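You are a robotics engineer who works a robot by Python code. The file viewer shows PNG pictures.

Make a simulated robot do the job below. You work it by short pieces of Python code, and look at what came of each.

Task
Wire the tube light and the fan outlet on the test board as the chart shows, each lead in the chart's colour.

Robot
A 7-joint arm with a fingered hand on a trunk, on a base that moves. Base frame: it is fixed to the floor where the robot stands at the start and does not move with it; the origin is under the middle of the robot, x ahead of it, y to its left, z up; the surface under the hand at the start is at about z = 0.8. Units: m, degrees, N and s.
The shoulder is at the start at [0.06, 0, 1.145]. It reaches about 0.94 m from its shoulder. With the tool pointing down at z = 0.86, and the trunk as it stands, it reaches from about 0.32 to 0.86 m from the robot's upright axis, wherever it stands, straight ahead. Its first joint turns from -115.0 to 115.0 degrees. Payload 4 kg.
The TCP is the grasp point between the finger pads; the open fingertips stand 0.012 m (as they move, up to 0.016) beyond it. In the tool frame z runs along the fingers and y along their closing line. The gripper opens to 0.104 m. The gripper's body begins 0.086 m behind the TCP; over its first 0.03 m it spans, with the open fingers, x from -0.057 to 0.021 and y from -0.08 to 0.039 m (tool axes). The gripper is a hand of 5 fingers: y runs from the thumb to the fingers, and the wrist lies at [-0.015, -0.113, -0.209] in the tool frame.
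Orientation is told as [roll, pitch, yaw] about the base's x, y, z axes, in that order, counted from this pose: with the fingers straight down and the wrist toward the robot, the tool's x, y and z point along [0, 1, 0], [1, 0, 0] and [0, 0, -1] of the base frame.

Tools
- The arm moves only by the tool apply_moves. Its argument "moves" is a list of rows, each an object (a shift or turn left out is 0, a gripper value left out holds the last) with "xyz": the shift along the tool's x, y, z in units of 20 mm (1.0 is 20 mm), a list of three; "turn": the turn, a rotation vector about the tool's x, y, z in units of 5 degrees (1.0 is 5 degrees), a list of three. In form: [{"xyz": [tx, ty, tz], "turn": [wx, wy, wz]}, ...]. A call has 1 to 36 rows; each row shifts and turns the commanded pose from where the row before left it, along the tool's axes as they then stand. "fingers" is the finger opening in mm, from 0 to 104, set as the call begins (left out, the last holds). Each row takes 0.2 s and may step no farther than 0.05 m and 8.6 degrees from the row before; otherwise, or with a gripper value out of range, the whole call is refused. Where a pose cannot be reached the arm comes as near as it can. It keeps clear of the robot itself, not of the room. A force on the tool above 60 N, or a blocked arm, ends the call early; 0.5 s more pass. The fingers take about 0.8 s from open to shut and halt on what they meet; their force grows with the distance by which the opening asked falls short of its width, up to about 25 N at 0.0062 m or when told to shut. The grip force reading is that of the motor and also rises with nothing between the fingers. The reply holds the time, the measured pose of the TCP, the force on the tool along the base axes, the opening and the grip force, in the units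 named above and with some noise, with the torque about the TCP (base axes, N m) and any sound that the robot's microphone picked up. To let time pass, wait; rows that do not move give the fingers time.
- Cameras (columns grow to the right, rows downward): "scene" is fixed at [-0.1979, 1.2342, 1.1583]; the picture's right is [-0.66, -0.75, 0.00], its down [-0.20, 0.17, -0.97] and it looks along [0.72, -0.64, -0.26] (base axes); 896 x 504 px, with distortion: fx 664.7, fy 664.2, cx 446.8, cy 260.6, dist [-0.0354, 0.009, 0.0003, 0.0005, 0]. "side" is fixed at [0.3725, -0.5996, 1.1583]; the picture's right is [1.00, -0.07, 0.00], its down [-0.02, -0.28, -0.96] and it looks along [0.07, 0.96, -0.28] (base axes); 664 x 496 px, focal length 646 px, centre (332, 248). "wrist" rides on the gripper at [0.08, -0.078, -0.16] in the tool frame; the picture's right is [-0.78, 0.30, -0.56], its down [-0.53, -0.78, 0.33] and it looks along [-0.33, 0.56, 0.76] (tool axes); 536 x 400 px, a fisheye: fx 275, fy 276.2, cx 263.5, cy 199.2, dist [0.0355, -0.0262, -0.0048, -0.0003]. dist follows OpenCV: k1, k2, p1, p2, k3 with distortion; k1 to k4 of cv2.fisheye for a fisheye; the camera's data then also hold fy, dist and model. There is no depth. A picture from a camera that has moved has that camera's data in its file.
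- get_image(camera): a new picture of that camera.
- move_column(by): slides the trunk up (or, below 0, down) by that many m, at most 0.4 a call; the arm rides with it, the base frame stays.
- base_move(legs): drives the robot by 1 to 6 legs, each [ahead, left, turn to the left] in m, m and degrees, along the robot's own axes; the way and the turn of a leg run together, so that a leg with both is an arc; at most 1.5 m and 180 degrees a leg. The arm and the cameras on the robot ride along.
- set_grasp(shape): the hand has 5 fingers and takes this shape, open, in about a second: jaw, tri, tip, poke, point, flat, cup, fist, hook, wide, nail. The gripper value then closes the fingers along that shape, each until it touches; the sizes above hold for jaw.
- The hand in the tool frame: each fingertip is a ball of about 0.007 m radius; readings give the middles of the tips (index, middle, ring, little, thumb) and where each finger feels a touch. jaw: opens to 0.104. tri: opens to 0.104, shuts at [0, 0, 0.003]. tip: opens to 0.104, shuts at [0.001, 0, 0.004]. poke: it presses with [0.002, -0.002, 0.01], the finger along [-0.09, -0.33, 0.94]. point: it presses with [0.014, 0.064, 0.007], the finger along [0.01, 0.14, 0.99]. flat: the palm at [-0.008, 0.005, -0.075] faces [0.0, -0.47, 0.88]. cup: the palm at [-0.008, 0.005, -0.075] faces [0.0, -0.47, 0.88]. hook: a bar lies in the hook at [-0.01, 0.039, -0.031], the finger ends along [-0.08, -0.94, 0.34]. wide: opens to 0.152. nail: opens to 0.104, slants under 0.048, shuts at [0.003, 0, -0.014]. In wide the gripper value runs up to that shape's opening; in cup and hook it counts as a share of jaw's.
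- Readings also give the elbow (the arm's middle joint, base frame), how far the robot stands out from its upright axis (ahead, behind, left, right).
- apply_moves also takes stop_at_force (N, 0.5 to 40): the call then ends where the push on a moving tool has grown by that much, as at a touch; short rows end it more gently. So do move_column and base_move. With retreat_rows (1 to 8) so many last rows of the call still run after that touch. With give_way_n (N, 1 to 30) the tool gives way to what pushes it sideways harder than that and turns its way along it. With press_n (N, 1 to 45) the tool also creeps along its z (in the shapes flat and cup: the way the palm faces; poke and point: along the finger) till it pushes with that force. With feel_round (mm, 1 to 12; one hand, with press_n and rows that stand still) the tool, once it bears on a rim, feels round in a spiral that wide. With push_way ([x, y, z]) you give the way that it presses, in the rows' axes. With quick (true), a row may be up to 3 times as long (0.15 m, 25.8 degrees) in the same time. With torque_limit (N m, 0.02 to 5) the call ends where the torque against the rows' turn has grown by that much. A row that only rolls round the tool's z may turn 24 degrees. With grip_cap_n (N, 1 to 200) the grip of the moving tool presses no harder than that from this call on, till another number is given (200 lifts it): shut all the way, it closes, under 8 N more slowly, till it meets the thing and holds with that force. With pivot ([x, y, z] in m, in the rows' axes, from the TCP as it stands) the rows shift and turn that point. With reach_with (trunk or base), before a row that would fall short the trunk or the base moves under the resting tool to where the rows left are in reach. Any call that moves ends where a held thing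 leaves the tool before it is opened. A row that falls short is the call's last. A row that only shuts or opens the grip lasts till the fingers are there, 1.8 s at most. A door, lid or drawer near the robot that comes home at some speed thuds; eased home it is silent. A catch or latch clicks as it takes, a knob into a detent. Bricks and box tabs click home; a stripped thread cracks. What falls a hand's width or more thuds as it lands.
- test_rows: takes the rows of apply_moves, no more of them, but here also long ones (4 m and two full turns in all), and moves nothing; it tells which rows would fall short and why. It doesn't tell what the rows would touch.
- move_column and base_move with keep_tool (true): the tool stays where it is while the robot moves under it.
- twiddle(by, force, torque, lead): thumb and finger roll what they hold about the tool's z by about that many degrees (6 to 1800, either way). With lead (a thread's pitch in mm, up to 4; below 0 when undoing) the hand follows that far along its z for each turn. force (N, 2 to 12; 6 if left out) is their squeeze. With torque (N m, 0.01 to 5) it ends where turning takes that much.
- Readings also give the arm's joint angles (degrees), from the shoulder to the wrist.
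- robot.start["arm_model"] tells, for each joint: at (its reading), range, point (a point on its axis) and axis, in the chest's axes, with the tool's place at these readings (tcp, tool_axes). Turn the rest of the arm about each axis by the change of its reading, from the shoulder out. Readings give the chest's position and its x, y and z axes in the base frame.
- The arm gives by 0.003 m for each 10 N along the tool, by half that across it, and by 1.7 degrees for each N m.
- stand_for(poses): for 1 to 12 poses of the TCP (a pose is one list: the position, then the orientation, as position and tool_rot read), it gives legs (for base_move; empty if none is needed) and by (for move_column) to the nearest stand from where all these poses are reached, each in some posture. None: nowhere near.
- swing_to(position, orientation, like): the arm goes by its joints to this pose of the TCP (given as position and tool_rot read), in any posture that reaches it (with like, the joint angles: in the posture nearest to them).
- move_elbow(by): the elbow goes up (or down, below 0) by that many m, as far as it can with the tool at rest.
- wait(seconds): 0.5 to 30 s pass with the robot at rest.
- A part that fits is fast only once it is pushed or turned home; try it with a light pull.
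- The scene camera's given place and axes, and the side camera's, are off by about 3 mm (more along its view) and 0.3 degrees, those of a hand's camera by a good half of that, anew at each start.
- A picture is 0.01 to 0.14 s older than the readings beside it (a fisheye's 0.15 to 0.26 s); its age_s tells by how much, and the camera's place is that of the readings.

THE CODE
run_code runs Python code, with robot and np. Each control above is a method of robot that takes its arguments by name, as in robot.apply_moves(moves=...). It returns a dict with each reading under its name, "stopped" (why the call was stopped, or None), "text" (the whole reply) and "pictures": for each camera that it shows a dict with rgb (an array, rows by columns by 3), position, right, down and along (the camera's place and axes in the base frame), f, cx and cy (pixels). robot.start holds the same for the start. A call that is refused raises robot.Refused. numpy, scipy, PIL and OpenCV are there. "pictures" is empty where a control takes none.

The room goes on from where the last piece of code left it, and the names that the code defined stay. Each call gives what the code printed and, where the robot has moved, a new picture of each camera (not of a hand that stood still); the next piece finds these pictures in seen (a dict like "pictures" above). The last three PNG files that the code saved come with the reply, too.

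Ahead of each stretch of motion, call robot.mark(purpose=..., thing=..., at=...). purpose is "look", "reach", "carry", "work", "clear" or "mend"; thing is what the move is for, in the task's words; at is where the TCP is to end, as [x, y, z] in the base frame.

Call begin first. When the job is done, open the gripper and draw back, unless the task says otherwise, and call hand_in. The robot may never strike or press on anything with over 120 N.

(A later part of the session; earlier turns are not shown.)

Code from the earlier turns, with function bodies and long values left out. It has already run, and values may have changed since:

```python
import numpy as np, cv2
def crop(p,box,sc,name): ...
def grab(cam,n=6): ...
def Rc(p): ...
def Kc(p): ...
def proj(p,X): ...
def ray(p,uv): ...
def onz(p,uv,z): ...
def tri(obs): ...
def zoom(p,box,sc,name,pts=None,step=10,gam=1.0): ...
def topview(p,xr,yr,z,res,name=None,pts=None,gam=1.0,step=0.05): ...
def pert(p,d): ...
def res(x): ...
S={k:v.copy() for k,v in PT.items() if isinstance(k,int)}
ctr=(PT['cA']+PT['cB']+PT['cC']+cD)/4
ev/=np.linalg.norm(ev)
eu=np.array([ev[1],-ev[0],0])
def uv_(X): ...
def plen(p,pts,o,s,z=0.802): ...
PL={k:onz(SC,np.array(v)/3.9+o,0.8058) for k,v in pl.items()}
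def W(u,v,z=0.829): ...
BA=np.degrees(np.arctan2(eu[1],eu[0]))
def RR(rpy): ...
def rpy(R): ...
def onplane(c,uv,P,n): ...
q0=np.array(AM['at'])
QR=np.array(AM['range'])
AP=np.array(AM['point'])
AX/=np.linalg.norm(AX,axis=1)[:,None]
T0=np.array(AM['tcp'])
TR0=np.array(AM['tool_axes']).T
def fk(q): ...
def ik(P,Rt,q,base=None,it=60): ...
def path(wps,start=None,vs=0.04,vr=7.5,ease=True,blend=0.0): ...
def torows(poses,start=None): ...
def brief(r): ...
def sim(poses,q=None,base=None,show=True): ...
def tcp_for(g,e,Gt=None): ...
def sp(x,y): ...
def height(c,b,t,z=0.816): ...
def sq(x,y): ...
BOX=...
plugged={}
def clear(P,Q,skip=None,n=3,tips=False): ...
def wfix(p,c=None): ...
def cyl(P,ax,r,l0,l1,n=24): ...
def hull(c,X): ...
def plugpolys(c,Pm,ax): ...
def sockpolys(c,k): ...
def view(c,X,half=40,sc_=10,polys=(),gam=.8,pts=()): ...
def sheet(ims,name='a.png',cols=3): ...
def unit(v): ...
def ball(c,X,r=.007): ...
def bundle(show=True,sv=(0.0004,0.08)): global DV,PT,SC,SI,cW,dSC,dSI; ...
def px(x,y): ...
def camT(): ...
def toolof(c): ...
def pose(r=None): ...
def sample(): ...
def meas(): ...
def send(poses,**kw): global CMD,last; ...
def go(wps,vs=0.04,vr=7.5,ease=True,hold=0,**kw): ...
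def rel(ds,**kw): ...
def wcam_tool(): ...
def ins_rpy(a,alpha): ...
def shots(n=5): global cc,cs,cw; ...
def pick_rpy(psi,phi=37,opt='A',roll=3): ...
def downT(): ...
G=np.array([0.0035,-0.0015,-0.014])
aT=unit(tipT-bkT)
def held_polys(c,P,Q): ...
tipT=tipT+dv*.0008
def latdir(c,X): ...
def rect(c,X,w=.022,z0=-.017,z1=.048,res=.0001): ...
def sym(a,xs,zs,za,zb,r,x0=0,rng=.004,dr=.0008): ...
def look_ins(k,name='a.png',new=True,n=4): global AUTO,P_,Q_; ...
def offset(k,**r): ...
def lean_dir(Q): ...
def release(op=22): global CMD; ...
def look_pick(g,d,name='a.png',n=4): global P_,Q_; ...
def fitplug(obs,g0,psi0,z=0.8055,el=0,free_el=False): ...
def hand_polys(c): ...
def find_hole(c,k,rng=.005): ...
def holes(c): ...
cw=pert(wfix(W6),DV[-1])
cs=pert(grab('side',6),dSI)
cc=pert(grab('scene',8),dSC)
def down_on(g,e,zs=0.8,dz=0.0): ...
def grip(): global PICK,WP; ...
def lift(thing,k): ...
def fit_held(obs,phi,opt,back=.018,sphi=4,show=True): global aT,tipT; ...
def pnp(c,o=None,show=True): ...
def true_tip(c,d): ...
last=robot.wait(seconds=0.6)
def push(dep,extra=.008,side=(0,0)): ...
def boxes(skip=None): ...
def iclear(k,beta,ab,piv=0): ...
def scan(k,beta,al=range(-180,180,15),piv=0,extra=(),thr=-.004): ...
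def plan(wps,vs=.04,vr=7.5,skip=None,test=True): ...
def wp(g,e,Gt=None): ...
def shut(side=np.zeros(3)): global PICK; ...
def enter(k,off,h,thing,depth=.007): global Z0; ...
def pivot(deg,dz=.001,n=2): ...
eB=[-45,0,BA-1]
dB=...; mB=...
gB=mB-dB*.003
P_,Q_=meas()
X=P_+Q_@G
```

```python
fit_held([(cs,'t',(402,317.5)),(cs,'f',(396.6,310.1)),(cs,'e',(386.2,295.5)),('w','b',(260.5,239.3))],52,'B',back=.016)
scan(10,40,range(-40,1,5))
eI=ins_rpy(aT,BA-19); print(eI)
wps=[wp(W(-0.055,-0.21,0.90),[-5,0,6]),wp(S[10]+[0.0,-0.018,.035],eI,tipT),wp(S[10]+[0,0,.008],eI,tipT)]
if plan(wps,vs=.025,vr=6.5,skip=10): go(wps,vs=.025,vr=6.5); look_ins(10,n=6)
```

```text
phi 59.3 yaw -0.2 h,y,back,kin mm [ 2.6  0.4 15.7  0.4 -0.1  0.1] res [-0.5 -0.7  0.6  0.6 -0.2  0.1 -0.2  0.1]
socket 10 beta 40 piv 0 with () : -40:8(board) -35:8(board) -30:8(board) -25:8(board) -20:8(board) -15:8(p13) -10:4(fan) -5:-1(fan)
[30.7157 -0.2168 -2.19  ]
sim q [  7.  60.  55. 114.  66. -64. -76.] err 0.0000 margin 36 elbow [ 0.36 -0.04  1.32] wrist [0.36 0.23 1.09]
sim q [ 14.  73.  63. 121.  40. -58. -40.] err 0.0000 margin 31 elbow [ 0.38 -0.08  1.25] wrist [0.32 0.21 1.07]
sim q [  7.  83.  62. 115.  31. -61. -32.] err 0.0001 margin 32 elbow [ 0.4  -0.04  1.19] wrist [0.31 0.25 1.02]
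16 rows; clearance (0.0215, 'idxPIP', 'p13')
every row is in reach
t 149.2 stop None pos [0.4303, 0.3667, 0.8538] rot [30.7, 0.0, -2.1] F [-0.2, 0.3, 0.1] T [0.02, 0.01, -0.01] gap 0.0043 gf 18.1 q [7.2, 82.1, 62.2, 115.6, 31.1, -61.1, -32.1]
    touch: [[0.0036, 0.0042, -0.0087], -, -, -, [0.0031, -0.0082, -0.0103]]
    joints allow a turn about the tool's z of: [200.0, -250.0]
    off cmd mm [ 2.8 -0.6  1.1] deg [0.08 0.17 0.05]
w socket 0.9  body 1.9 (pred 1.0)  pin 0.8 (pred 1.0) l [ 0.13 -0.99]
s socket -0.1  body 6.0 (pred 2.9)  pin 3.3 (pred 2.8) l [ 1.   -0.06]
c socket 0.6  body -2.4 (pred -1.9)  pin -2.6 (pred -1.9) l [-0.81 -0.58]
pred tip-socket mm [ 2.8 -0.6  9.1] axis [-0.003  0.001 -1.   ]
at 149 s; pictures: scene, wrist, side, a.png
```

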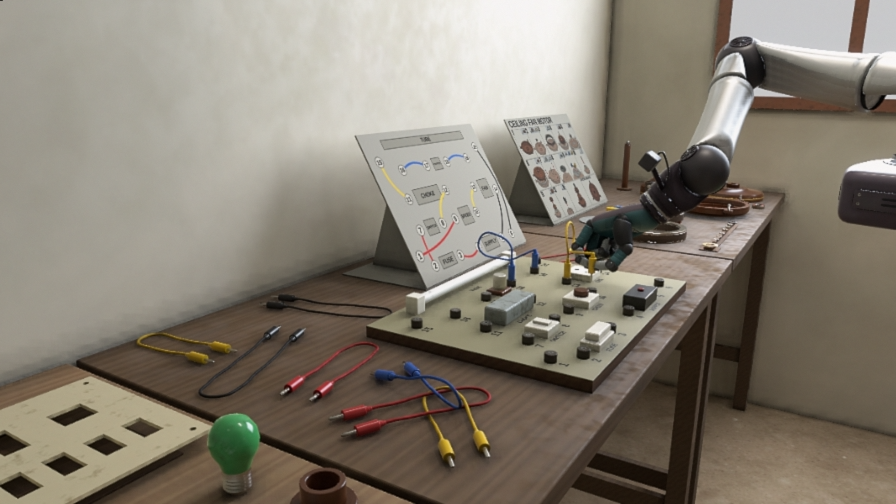

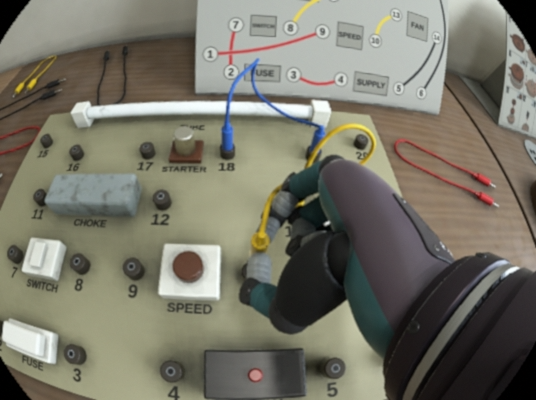

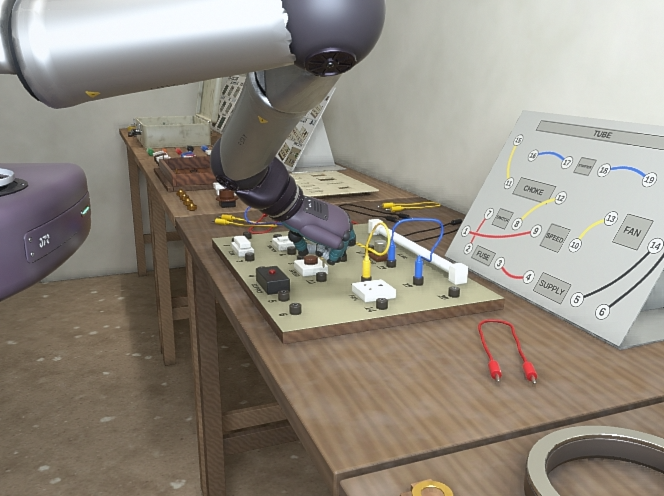

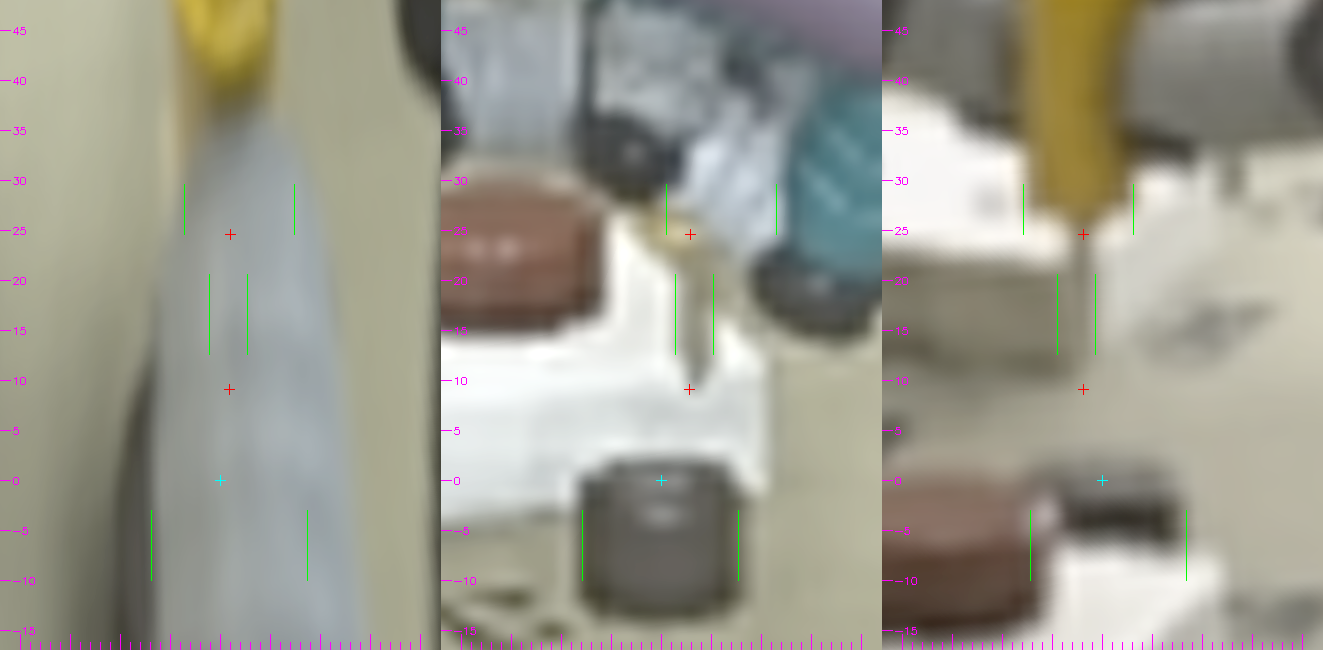

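```python
def insert(k,off,h,thing,piv=0,col=None,extra=.007):
    dep=enter(k,off,h,thing); F=np.array(last['wrist_force'])
    ok=False
    if dep>.004:
        if piv: pivot(piv,.002,n=int(np.ceil(piv/3.5))); dep+=.002
        ok=push(min(dep+.001,.008),extra)
        if ok: plugged[k]=thing
    print('SNAP' if ok else 'NOT home'); return ok
off=offset(10,s=3.55,c=-2.3)
ok=insert(10,off,.0093,'yellow lead, plug into socket 10')
look_ins(10,n=2)
```

```text
offset mm [ 3.47 -0.82] resid [-0.03 -0.02  0.1  -0.03]
t 150.9 stop None pos [0.4268, 0.3694, 0.8399] rot [30.9, -0.2, -2.1] F [1.3, -0.8, 3.6] T [-0.01, 0.01, 0.0] gap 0.0043 gf 18.3 q [6.3, 85.1, 60.8, 114.6, 28.2, -61.9, -31.3]
    touch: [[0.003, 0.0038, -0.0083], -, -, -, [0.0029, -0.0075, -0.0102]]
    joints allow a turn about the tool's z of: [190.0, -90.0]
    off cmd mm [0.9 1.4 2.2] deg [ 0.12 -0.01  0.04]
depth mm 5.4
t 153.4 stop None pos [0.4257, 0.3678, 0.8286] rot [31.1, -0.3, -2.2] F [1.5, -1.6, 14.7] T [-0.06, 0.01, 0.0] gap 0.0042 gf 25.2 q [6.1, 86.5, 59.6, 113.7, 26.0, -61.7, -30.4]
    touch: [[0.003, 0.004, -0.0079], -, -, -, [0.0027, -0.0079, -0.0089]]
    joints allow a turn about the tool's z of: [180.0, -80.0]
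    heard: snap
    off cmd mm [ 1.4 -0.1  7.1] deg [ 0.33 -0.14 -0.03]
depth mm 16.6
SNAP
w socket 1.0  body -0.6 (pred -0.5)  pin -4.6 (pred -0.5) l [ 0.12 -0.99]
s socket -1.1  body 3.0 (pred -0.7)  pin 2.3 (pred -0.7) l [ 1.   -0.06]
c socket 1.5  body 0.5 (pred 0.3)  pin -3.7 (pred 0.3) l [-0.81 -0.58]
pred tip-socket mm [ -0.6   0.5 -16.8] axis [ 0.001  0.006 -1.   ]
at 153 s; pictures: scene, wrist, side, a.png
```

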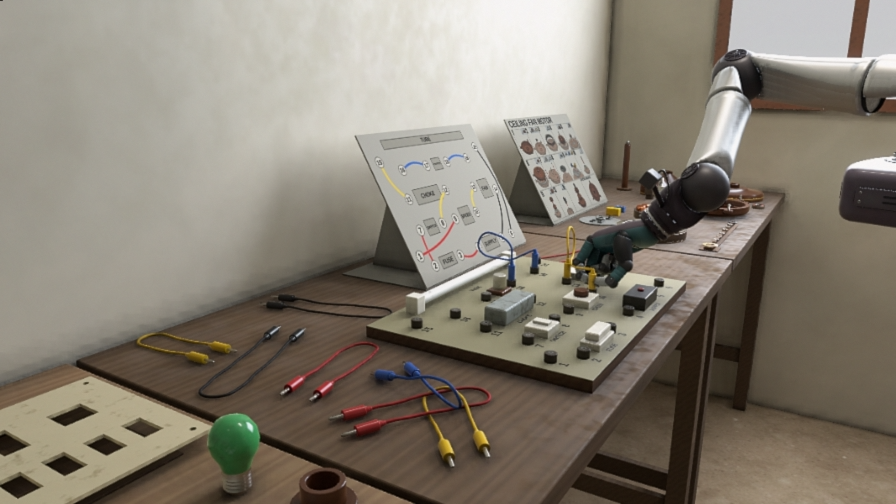

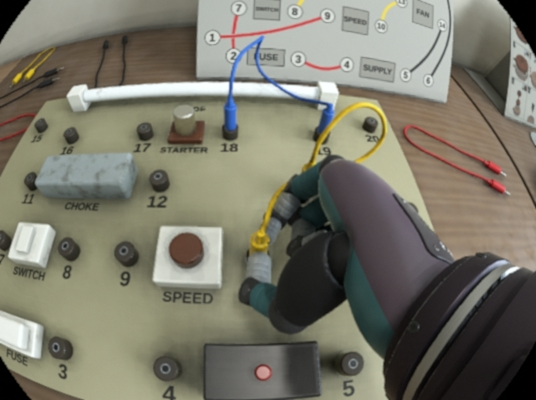

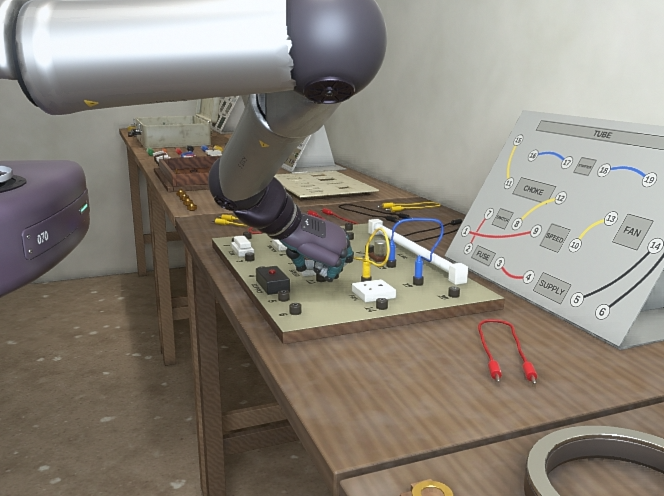

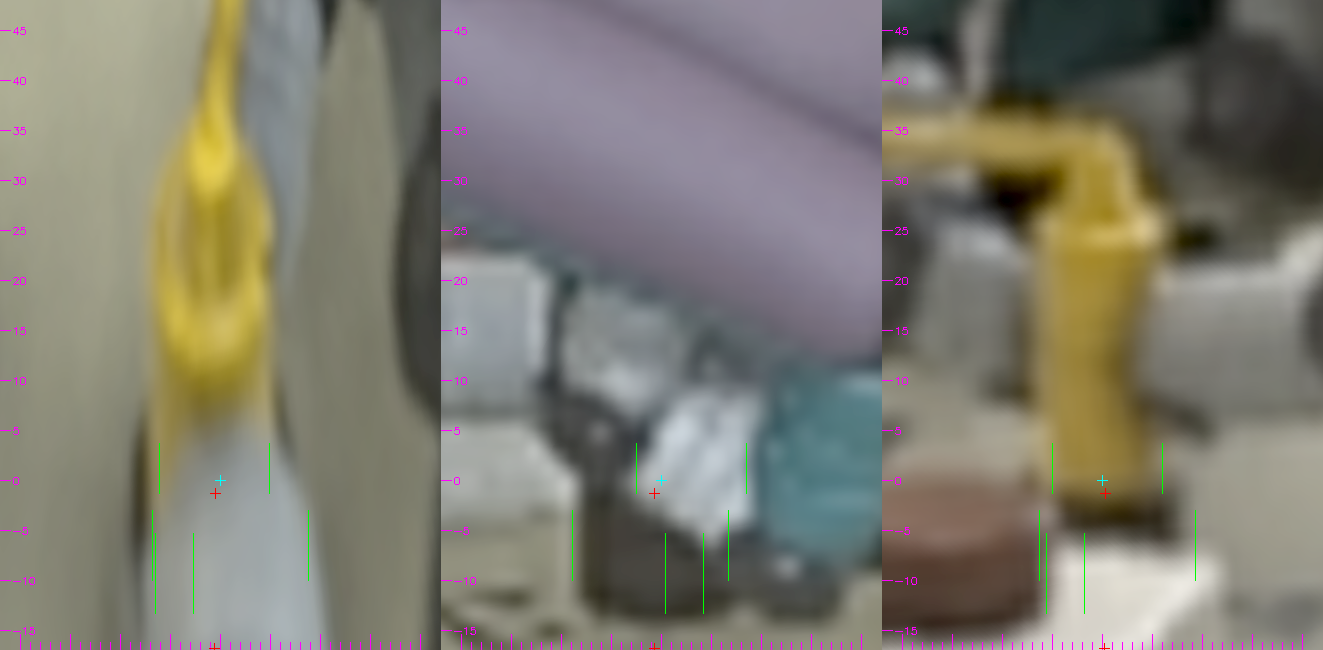

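```python
shots(2)
sheet([cw['rgb'],cs['rgb']],'a.png')
```

```text
at 153 s; pictures: a.png
```

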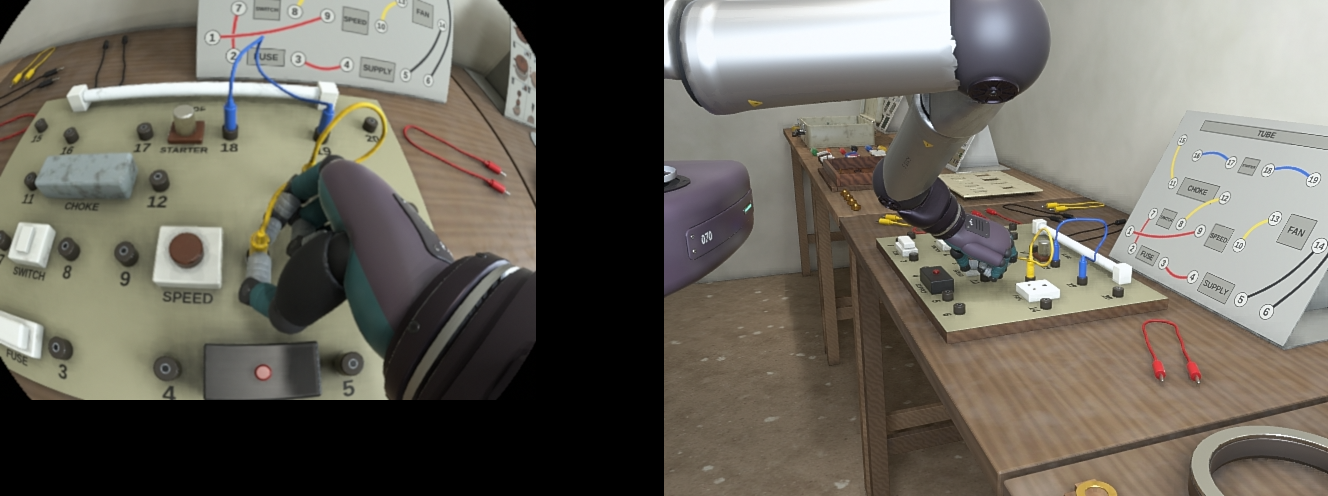

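```python
release(18)
shots(3)
sheet([cw['rgb'],cs['rgb']],'a.png'); print(meas()[0],rpy(meas()[1]),last['joint angles'])
```

```text
t 155.0 stop None pos [0.4247, 0.3378, 0.8808] rot [30.8, 0.0, -2.2] F [0.0, -0.3, 0.3] T [-0.01, 0.01, -0.01] gap 0.0199 gf 0.1 q [12.3, 78.4, 63.7, 121.2, 32.5, -60.6, -32.6]
    joints allow a turn about the tool's z of: [230.0, -260.0]
    off cmd mm [ 0.9 -0.1  0.4] deg [ 0.06  0.12 -0.03]
[0.4246 0.338  0.8807] [30.8116 -0.0033 -2.1946] [12.3, 78.4, 63.7, 121.2, 32.5, -60.6, -32.6]
at 155 s; pictures: scene, wrist, side, a.png
```

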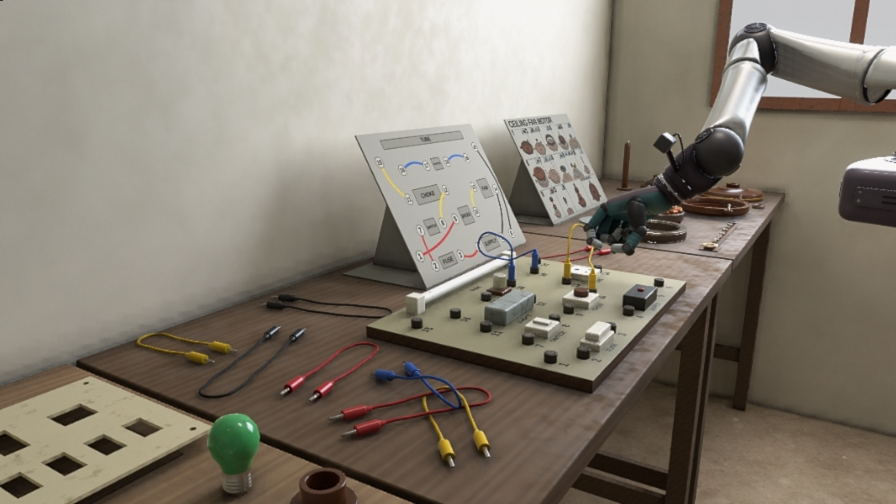

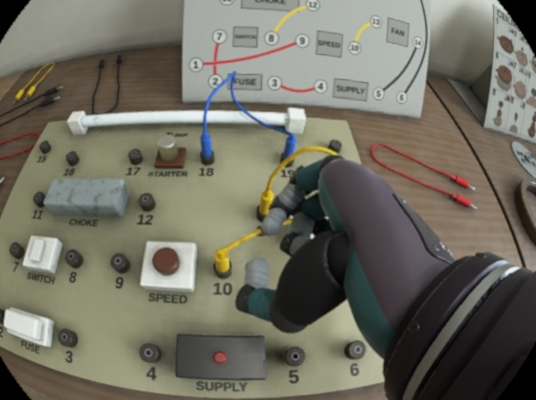

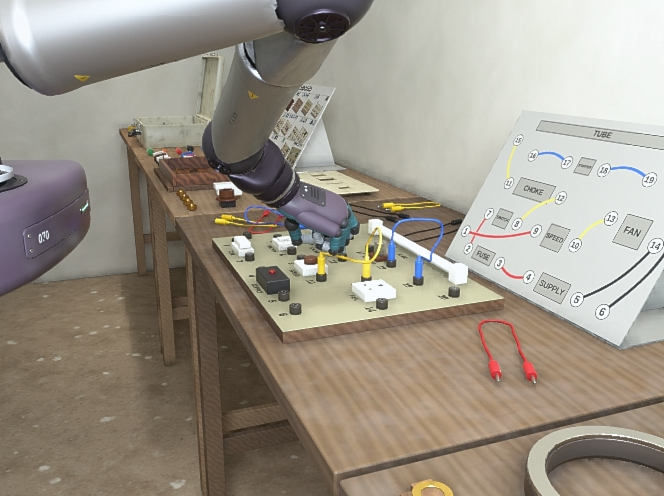

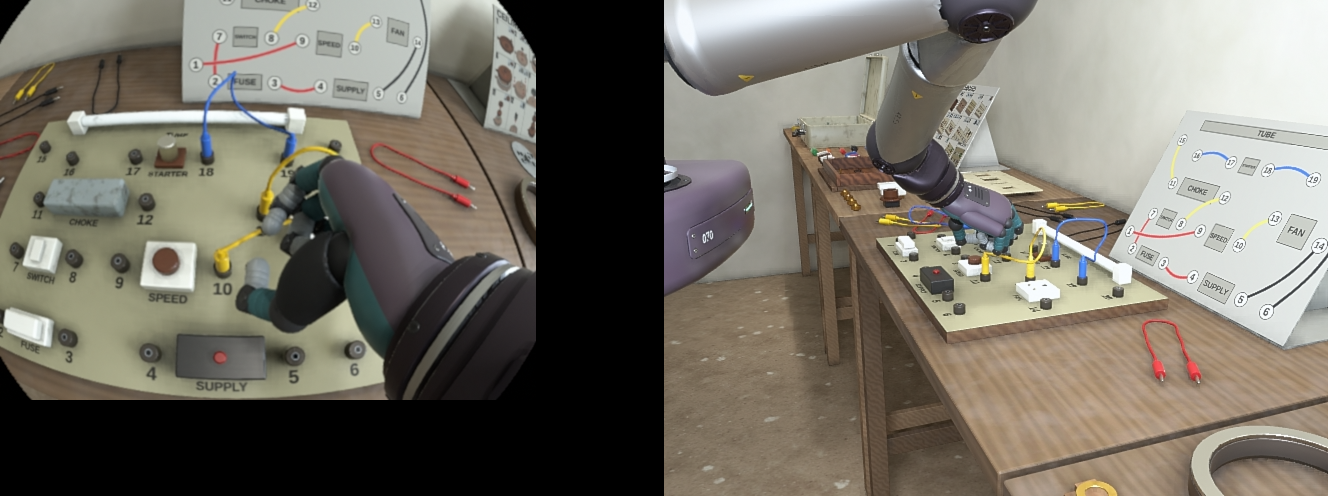

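```python
shots(4)
X=S[10]+[0.03,-0.02,0.04]
sheet([view(cw,X,70,4.5),view(cs,X,55,315/55),view(cc,X,50,315/50)],'a.png')
topview(cw,(0.25,0.85),(-0.05,0.8),0.8,0.001,'b.png')
print(PL['R1a'],PL['R1b']); print({k:np.round(uv_(v),3) for k,v in S.items()})
print(BOX)
```

```text
[[0.6467 0.0352 0.8055]
 [0.6499 0.0513 0.8055]
 [0.6552 0.0778 0.8055]] [[0.608  0.0424 0.8055]
 [0.6101 0.058  0.8055]
 [0.6137 0.085  0.8055]]
{1: array([-0.105,  0.215]), 3: array([-0.135,  0.075]), 6: array([-0.135, -0.184]), 7: array([-0.055,  0.175]), 8: array([-0.055,  0.086]), 9: array([-0.055,  0.03 ]), 10: array([-0.055, -0.07 ]), 13: array([ 0.005, -0.109]), 14: array([-0.015, -0.209]), 15: array([0.105, 0.205]), 16: array([0.08, 0.14]), 17: array([0.08 , 0.045]), 18: array([ 0.08 , -0.045]), 19: array([ 0.08, -0.14]), 20: array([ 0.105, -0.205]), 2: array([-0.135,  0.181]), 4: array([-0.134, -0.012]), 11: array([0.017, 0.163]), 5: array([-0.135, -0.129]), 12: array([0.015, 0.016])}
{'table': (-0.2, 0.44, -1.5, 1.5, 0.8), 'board': (-0.17, 0.17, -0.24, 0.24, 0.816), 'supply': (-0.152, -0.116, -0.101, -0.032, 0.838), 'choke': (-0.001, 0.036, 0.04, 0.147, 0.84), 'fuse': (-0.149, -0.119, 0.1, 0.156, 0.828), 'speed': (-0.077, -0.032, -0.043, 0.005, 0.831), 'knob': (-0.066, -0.044, -0.031, -0.009, 0.841), 'fan': (-0.03, 0.021, -0.185, -0.13, 0.831), 'tube': (0.125, 0.158, -0.185, 0.185, 0.842), 'switch': (-0.072, -0.035, 0.11, 0.15, 0.834), 'starter': (0.071, 0.089, -0.009, 0.009, 0.849), 'wall': (0.425, 1, -2, 2, 2), 'bulb': (0.015, 0.06, 0.57, 0.615, 0.87), 'holder': (-0.085, -0.04, 0.56, 0.62, 0.845), 'ring': (-0.11, 0.04, -0.75, -0.585, 0.82), 'chart0': (0.222, 0.42, -0.405, 0.012, 0.8440000000000001), 'chart1': (0.246, 0.42, -0.405, 0.012, 0.888), 'chart2': (0.27, 0.42, -0.405, 0.012, 0.932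), 'chart3': (0.29400000000000004, 0.42, -0.405, 0.012, 0.976), 'chart4': (0.318, 0.42, -0.405, 0.012, 1.02), 'chart5': (0.34199999999999997, 0.42, -0.405, 0.012, 1.064), 'lamp': (-0.139, -0.131, -0.074, -0.066, 0.843), 'fusetop': (-0.144, -0.125, 0.107, 0.148, 0.842), 'starterb': (0.065, 0.095, -0.015, 0.015, 0.822)}
at 155 s; pictures: a.png, b.png
```

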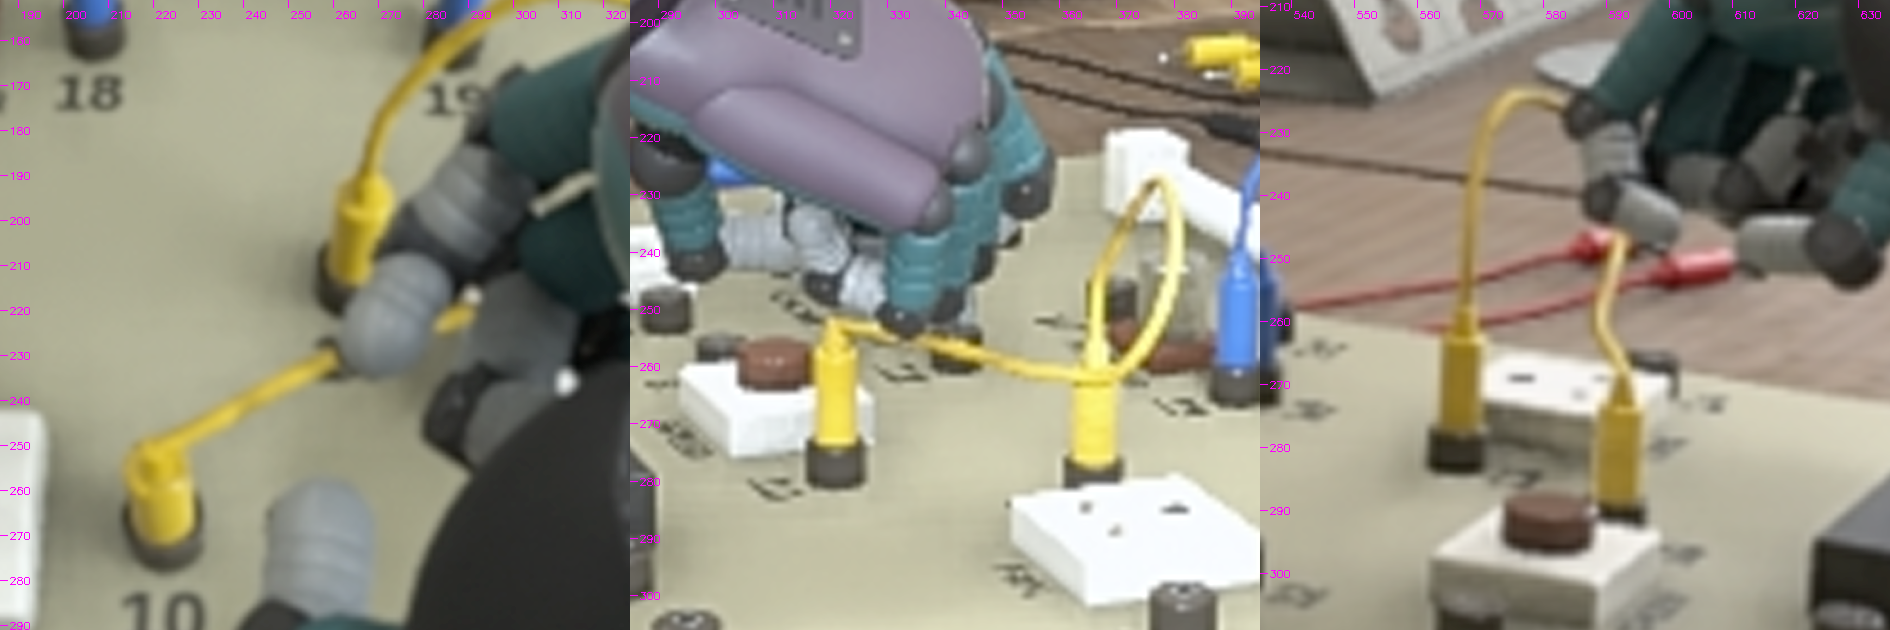

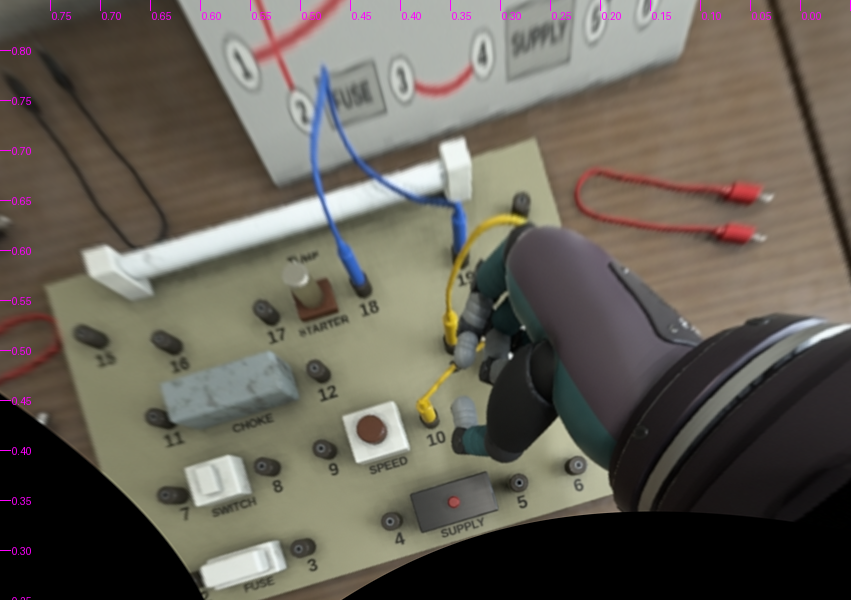

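```python
import time
def rod(ax,a):
    K=np.array([[0,-ax[2],ax[1]],[ax[2],0,-ax[0]],[-ax[1],ax[0],0]]); return np.eye(3)+np.sin(a)*K+(1-np.cos(a))*K@K
def fk(q):
    Rm=np.eye(3); t=np.zeros(3); pts=[]; axs=[]
    for i in range(7):
        pts.append(Rm@AP[i]+t); axs.append(Rm@AX[i])
        Ri=rod(AX[i],np.radians(q[i]-q0[i]))
        t=Rm@(AP[i]-Ri@AP[i])+t; Rm=Rm@Ri
    return Rm@T0+t,Rm@TR0,np.array(pts),np.array(axs)
def postures(P,Q,base,n=14,seed=0):
    rg=np.random.default_rng(seed); out=[]
    for i in range(n):
        q=QR[:,0]+(QR[:,1]-QR[:,0])*(.15+.7*rg.random(7)); q[0]*=.5; q[1]=abs(q[1])*.6+20
        q,e,pts=ik(P,Q,q,base,it=50)
        if e<1e-3 and pts[3][2]>.95: out.append((np.min(np.r_[q-QR[:,0],QR[:,1]-q]),q,pts[3]))
    return sorted(out,key=lambda x:-x[0])
t=time.time()
for beta in (27,-50,-63,40):
    s=[]
    for al in range(-180,180,20):
        e=[beta,0,al]; o=postures(tcp_for([.55,0,.83],e),RR(e),(0,0,0,1.15))
        s.append('%d:%s'%(al,'-' if not o else '%.0f[q5 %.0f q6 %.0f q7 %.0f]'%(o[0][0],*o[0][1][4:])))
    print(beta,' '.join(s))
print(time.time()-t)
```

```text
27 -180:19[q5 -29 q6 96 q7 -149] -160:25[q5 134 q6 -90 q7 25] -140:36[q5 -125 q6 -79 q7 -43] -120:47[q5 -116 q6 -66 q7 -64] -100:53[q5 93 q6 -60 q7 15] -80:44[q5 46 q6 2 q7 83] -60:38[q5 28 q6 -25 q7 65] -40:36[q5 9 q6 -37 q7 38] -20:39[q5 -34 q6 -49 q7 82] 0:46[q5 -53 q6 -61 q7 81] 20:56[q5 19 q6 15 q7 -65] 40:68[q5 33 q6 39 q7 -83] 60:61[q5 0 q6 54 q7 -73] 80:43[q5 -9 q6 72 q7 -80] 100:28[q5 8 q6 87 q7 -101] 120:18[q5 -1 q6 97 q7 -112] 140:13[q5 -10 q6 102 q7 -125] 160:14[q5 -20 q6 101 q7 -138]
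-50 -180:15[q5 3 q6 100 q7 154] -160:0[q5 6 q6 115 q7 137] -140:- -120:- -100:3[q5 -7 q6 112 q7 86] -80:19[q5 4 q6 96 q7 68] -60:39[q5 1 q6 76 q7 59] -40:60[q5 -0 q6 55 q7 51] -20:60[q5 -30 q6 35 q7 65] 0:50[q5 -105 q6 54 q7 100] 20:41[q5 8 q6 -20 q7 20] 40:35[q5 -5 q6 -49 q7 46] 60:35[q5 -10 q6 -73 q7 -4] 80:40[q5 -44 q6 -72 q7 -40] 100:44[q5 -72 q6 -71 q7 -43] 120:35[q5 -58 q6 54 q7 -137] 140:29[q5 65 q6 83 q7 143] 160:25[q5 39 q6 89 q7 147]
-63 -180:7[q5 7 q6 108 q7 147] -160:- -140:- -120:- -100:- -80:1[q5 -1 q6 114 q7 61] -60:24[q5 -4 q6 91 q7 54] -40:47[q5 -6 q6 68 q7 48] -20:61[q5 -35 q6 49 q7 63] 0:56[q5 97 q6 -46 q7 -87] 20:44[q5 52 q6 -64 q7 -75] 40:36[q5 18 q6 -40 q7 17] 60:34[q5 15 q6 -71 q7 5] 80:39[q5 -42 q6 -73 q7 -69] 100:48[q5 -105 q6 -30 q7 -64] 120:44[q5 79 q6 71 q7 127] 140:33[q5 49 q6 76 q7 139] 160:24[q5 29 q6 91 q7 145]
40 -180:14[q5 -32 q6 101 q7 -143] -160:24[q5 -134 q6 -91 q7 -13] -140:35[q5 -129 q6 -74 q7 -31] -120:42[q5 -120 q6 -57 q7 -50] -100:49[q5 101 q6 -40 q7 35] -80:40[q5 -124 q6 24 q7 -105] -60:35[q5 24 q6 -48 q7 63] -40:35[q5 -4 q6 -50 q7 39] -20:41[q5 -36 q6 -62 q7 84] 0:51[q5 -72 q6 -47 q7 73] 20:63[q5 48 q6 34 q7 -82] 40:66[q5 9 q6 49 q7 -63] 60:45[q5 2 q6 70 q7 -67] 80:27[q5 -7 q6 88 q7 -74] 100:10[q5 9 q6 105 q7 -93] 120:- 140:- 160:3[q5 -22 q6 112 q7 -133]
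20.595739603042603
at 155 s; pictures: none, as the robot has not moved
```

```python
rem=[1,9,2,7,3,4,8,12,11,15,16,17,5,14,6,20]
def sc2(k,beta,piv,extra,thr=-.001):
    extra=[x for x in extra if x not in plugged and x!=k]
    for x in extra: plugged[x]='tmp'
    o=[(a_,iclear(k,beta,a_,piv)) for a_ in range(-180,180,10)]
    for x in extra: del plugged[x]
    return ' '.join('%d:%.0f'%(a_,c[0]*1000) for a_,c in o if c[0]>thr)
for k in rem:
    print('socket',k)
    print('  A now ',sc2(k,-63,0,[]))
    print('  A all ',sc2(k,-63,0,rem))
    print('  B now ',sc2(k,38,0,[]))
    print('  B all ',sc2(k,38,0,rem))
```

```text
socket 1
  A now  -180:4 -130:6 -120:0 -110:7 -100:18 -90:18 -80:17 -70:15 -60:15 -50:16 -40:19 -30:19 -20:19 -10:19 0:19 10:19 20:17 30:13 40:10 50:8 60:8 70:9 80:12 90:14 100:17 110:14 120:14 130:11 140:7 150:7 160:7
  A all  -130:-1 -50:6 -40:14 -30:19 -20:19 -10:19 0:19 10:19 20:12 30:6 40:1 120:3 130:8 140:7 150:7 160:5
  B now  -180:17 -170:14 -160:13 -150:13 -140:11 -130:10 -120:10 -110:8 -100:3 -90:1 -80:1 -70:1 -60:1 -20:3 -10:7 0:4 10:2 50:2 60:7 70:10 80:10 90:10 100:11 110:13 120:15 130:17 140:17 150:19 160:19 170:19
  B all  -180:17 -170:14 -160:13 -150:8 -140:2 -20:0 -10:6 0:1 60:1 70:7 80:10 90:10 100:5 110:2 120:4 130:8 140:12 150:15 160:19 170:19
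socket 9
  A now  -170:4 -160:7 -150:4 -80:1 -70:4 -60:4 -50:5 -40:7 -30:6 -20:3 0:2 10:7 20:12 30:11 40:8 50:6 60:5 70:0 140:4 150:7
  A all  -170:4 -160:2 -150:-0 10:1 140:4 150:6
  B now  -180:2 -170:4 -160:10 -150:10 -140:8 -130:6 -120:6 -110:4 -100:2 -90:2 20:-1 30:2 40:3 120:-0 130:1 140:1 170:-1
  B all  -170:0 -160:9 -150:7 -100:-0 -90:2 20:-1 30:2 40:3
socket 2
  A now  -170:5 -60:3 -50:8 -40:11 -30:13 -20:16 -10:19 0:16 10:12 20:11 30:10 40:8 50:8 60:4 130:-1 140:3
  A all  -170:5 -50:5 -40:10 -30:7 -20:5 50:-1 60:4 130:-1 140:3
  B now  -180:10 -170:10 -160:11 -150:10 -140:9 -130:8 -120:3 30:4 40:-1 50:2 120:1 130:1 140:2 150:4 160:9 170:10
  B all  -180:1 -120:1 30:4 40:-1 150:2 160:8 170:7
socket 7
  A now  -170:0 -150:5 -100:1 -90:1 -80:1 -70:1 -60:1 -50:2 -40:5 -30:9 -20:12 -10:16 0:19 10:16 20:14 30:10 40:6 50:3 60:2 70:1 80:1 90:1 100:1 110:1 120:1 140:3 170:7
  A all  -170:0 -150:1 -100:-0 -50:1 -40:4 -30:6 -20:6 -10:-1 50:-0 140:3 170:5
  B now  -180:6 -170:3 -130:2 -120:3 -110:2 -100:1 -80:0 -70:-0 70:0 80:2 90:2 100:2 110:2 120:2 130:4 140:6 150:9 160:10 170:10
  B all  -180:4 -170:-1 -80:0 -70:-0 90:2 100:2 110:2 120:2 130:4 140:6 150:2 160:0 170:6
socket 3
  A now  -170:7 -160:7 -150:7 -140:6 -130:1 -120:1 -50:-0 -40:4 -30:9 -20:13 -10:16 0:18 10:13 20:9 30:6 40:4 120:4 130:9 140:10 170:7
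  A all  -170:0 -160:2 -150:3 -130:1 -120:1 -40:4 -30:9 -20:13 -10:14 0:13 10:13 20:9 30:6 40:4 120:4 130:9 140:9 170:3
  B now  -160:-1 -150:5 -140:8 -130:2 -60:4 -50:8 -40:10 -30:10 -20:9 -10:10 0:10 10:10 20:10 30:10 40:10 50:7 60:2
  B all  -160:-1 -150:5 -140:8 -130:2 -60:4 -50:8 -40:10 -30:3 10:1 20:8 30:7
socket 4
  A now  -180:7 -40:0 -10:11 0:14 10:11 20:8 30:4 40:0 150:-0 160:2 170:7
  A all  -180:7 -40:0 -10:3 0:3 10:0 20:2 30:3 40:0 160:0 170:7
  B now  -180:10 -170:10 -160:7 -150:4 -140:0 140:0 150:4 160:8 170:10
  B all  -170:1 -160:7 -150:4 -140:0 140:0 150:3
socket 8
  A now  -180:6 -170:7 -150:1 -70:1 -60:1 -50:2 -40:3 -30:3 -20:3 -10:3 0:5 10:7 20:8 30:4 40:2 50:1 60:1 70:1 80:1 90:1 100:1 110:1 150:1 160:7
  A all  -180:3 -170:1 -70:1 -60:1 -50:2 -40:3 -30:3 -20:1 -10:3 0:4 10:2 20:4 30:4 40:2 50:1 60:1 90:1
  B now  -150:1 -140:1 -120:-1 -110:2 -100:2 -90:2 -80:2 -70:2 -60:2 -50:1 -40:1 -10:-1 0:2 10:4 20:2
  B all  -150:1 -140:1 -120:-1 10:0 20:2
socket 12
  A now  -140:2 -20:5 -10:7 10:7 170:3
  A all  -140:2 -10:3 10:7 170:3
  B now  -50:-1 -40:3 -30:7 -20:10 -10:10 0:8 10:7 20:0
  B all  -50:-1 -40:3 -30:7 -20:10 -10:10 0:8 10:7 20:0
socket 11
  A now  -20:3 -10:6 0:9 10:6 20:4 30:1
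  A all  -20:3 -10:6 0:9 10:6 20:4 30:1
  B now  -180:9 -170:6 -160:3 -150:-1 150:-1 160:3 170:6
  B all  -180:9 -170:6 -160:3 -150:-1 150:-1 160:3 170:6
socket 15
  A now  -180:0 -170:4 -160:6 -150:10 -140:11 -130:8 -120:7 -110:4 -100:1 -90:-0 -20:4 -10:9 0:13 10:16 20:19 30:19 40:19 50:10 60:0 70:7 110:2
  A all  -140:3 -130:3 -120:7 -110:4 -100:1 -90:-0 -20:4 -10:9 0:13 10:16 20:19 30:19 40:19 50:10
  B now  -180:13 -170:13 -160:13 -150:10 -140:10 -130:10 -120:10 -110:10 -100:10 -90:10 -80:8 -70:3 80:7 90:6 100:2 160:2 170:8
  B all  -180:13 -170:13 -160:13 -150:10 -140:10 -130:10 -120:10 -110:10 -100:7 -90:3 80:7 90:6 100:2 160:2 170:8
socket 16
  A now  -170:-0 -140:1 -130:2 -120:4 -110:5 -100:7 -90:6 -80:4 -70:3 -60:0 -50:0 -40:0 0:-0 10:0 20:1 30:1 50:4 80:4 90:7 100:1 130:6 140:4
  A all  -170:-0 -140:1 -130:2 -120:4 -110:5 -100:7 -90:6 -80:1 130:0 140:1
  B now  -180:0 -170:1 -40:6 -30:6 -20:2 -10:1 0:1 150:0 160:1 170:0
  B all  -180:0 -170:1 -40:6 -30:6 160:1 170:0
socket 17
  A now  -170:-0 -70:2 -60:0 -50:0 -40:0 0:-0 10:0 40:4 50:3 60:5
  A all  -170:-0 -70:2 -60:0 -50:0 -40:0 0:-0 10:0 40:4 50:3 60:-0
  B now  -180:0 140:6 150:3 160:1 170:0
  B all  140:6 150:3
socket 5
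  A now  -180:19 -170:19 -160:15 -150:7 -140:6 -130:2 -40:2 -30:-1 -20:0 -10:11 0:17 10:12 20:8 30:4 40:1 130:2 140:6 150:11 160:15 170:18
  A all  -180:3 -170:1 -40:2 -10:11 0:17 10:12 20:8 30:4 40:1 170:2
  B now  -140:2 -130:-1 -60:-0 -50:1 -40:1 -10:-0 0:2 10:4 20:10 30:10 40:5 50:1 60:-1
  B all  -140:2 -130:-1 10:1 20:10 30:10 40:3
socket 14
  A now  -180:19 -170:17 -160:12 -150:8 -140:5 -130:5 -120:5 -110:-0 -40:6 -30:7 0:2 30:2 40:4 50:4 60:4 70:4 80:4 90:4 100:4 110:4 120:4 130:6 140:8 150:11 160:14 170:17
  A all  -180:19 -170:17 -160:12 -150:8 -140:5 -130:5 -120:5 -110:-0 -40:6 -30:7 0:2 30:2 40:4 50:4 60:4 70:4 80:4 90:4 100:4 110:4 120:4 130:6 140:8 150:11 160:14 170:17
  B now  -170:-1 -160:2 -150:4 -140:6 -130:5 -120:5 -110:5 -100:5 -90:5 -80:5 -70:5 -60:5 -50:6 -40:9 -30:12 -20:15 -10:16 0:14 10:13 20:12 30:9 40:7 50:6 60:5 70:4 80:1
  B all  -170:-1 -160:2 -150:4 -140:6 -130:5 -120:5 -110:5 -100:5 -90:5 -80:5 -70:5 -60:5 -50:6 -40:9 -30:12 -20:15 -10:16 0:14 10:13 20:12 30:9 40:7 50:6 60:5 70:4 80:1
socket 6
  A now  -180:19 -170:19 -160:19 -150:19 -140:16 -130:7 -120:7 -110:7 -100:7 -80:7 -70:7 -30:0 -20:2 -10:11 0:19 10:19 20:19 30:19 40:18 50:14 60:12 70:12 80:12 90:14 100:16 110:18 120:19 130:19 140:19 150:19 160:19 170:19
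  A all  -180:19 -170:19 -160:19 -150:19 -140:13 -130:7 -120:7 -110:7 -100:7 -80:1 -10:2 0:3 10:1 80:1 90:6 100:10 110:15 120:19 130:19 140:19 150:19 160:19 170:19
  B now  -180:2 -170:4 -160:10 -150:12 -140:14 -130:16 -120:16 -110:13 -100:12 -90:12 -80:13 -70:13 -60:10 -50:10 -40:10 -30:11 -20:11 -10:11 0:10 10:10 20:10 30:10 40:10 50:10 60:10 70:10 80:10 90:10 100:10 110:10 120:5 130:1 140:1 170:-0
  B all  -170:1 -160:10 -150:10 -140:3 -100:-0 -90:4 -80:6 -70:11 -60:10 -50:10 -40:10 -30:11 -20:11 -10:11 0:10 10:10 20:10 30:10 40:10 50:10 60:10 70:10 80:8 90:-0
socket 20
  A now  -180:6 -50:9 70:-1 80:2 90:4 100:9 110:17 120:19 130:19 140:19 150:19 160:18 170:16
  A all  -180:6 -50:9 70:-1 80:2 90:4 100:9 110:17 120:19 130:19 140:19 150:19 160:18 170:16
  B now  -110:2 -100:6 -90:10 -80:10 -70:11 -60:12 -50:14 -40:16 -30:16 -20:16 -10:14 0:13 10:8 20:3
  B all  -110:2 -100:6 -90:10 -80:10 -70:11 -60:12 -50:14 -40:16 -30:16 -20:16 -10:14 0:13 10:8 20:3
at 155 s; pictures: none, as the robot has not moved
```

```python
def tv(c,ur,vr,z,res,gam=.8,step=.05,pts=()):
    us=np.arange(ur[1],ur[0],-res); vs=np.arange(vr[1],vr[0],-res); U,V=np.meshgrid(us,vs,indexing='ij')
    X=np.array([ctr[0],ctr[1],0])+U.reshape(-1,1)*eu+V.reshape(-1,1)*ev; X[:,2]=z
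    m=proj(c,X).reshape(U.shape+(2,)).astype(np.float32)
    a=cv2.remap(c['rgb'],m[...,0],m[...,1],cv2.INTER_CUBIC); a=np.ascontiguousarray((255*(a/255.)**gam).astype(np.uint8))
    for u in np.arange(np.ceil(ur[0]/step)*step,ur[1],step):
        Y=int((ur[1]-u)/res); cv2.line(a,(0,Y),(10,Y),(255,0,255)); cv2.putText(a,'%.2f'%u,(12,Y+4),0,.4,(255,0,255))
        for v in np.arange(np.ceil(vr[0]/step)*step,vr[1],step): cv2.drawMarker(a,(int((vr[1]-v)/res),Y),(255,0,255),cv2.MARKER_CROSS,3,1)
    for v in np.arange(np.ceil(vr[0]/step)*step,vr[1],step):
        Xp=int((vr[1]-v)/res); cv2.line(a,(Xp,0),(Xp,10),(255,0,255)); cv2.putText(a,'%.2f'%v,(Xp+2,22),0,.4,(255,0,255))
    for p in pts:
        u,v=uv_(p); cv2.drawMarker(a,(int((vr[1]-v)/res),int((ur[1]-u)/res)),(0,255,0),cv2.MARKER_CROSS,7,1)
    return a
shots(8)
sheet([tv(cc,(-.22,.45),(.1,.62),.804,.0007)],'a.png')
sheet([view(cc,(425,410),90,5.5),view(cs,(255,222),45,11)],'b.png')
```

```text
at 155 s; pictures: a.png, b.png
```

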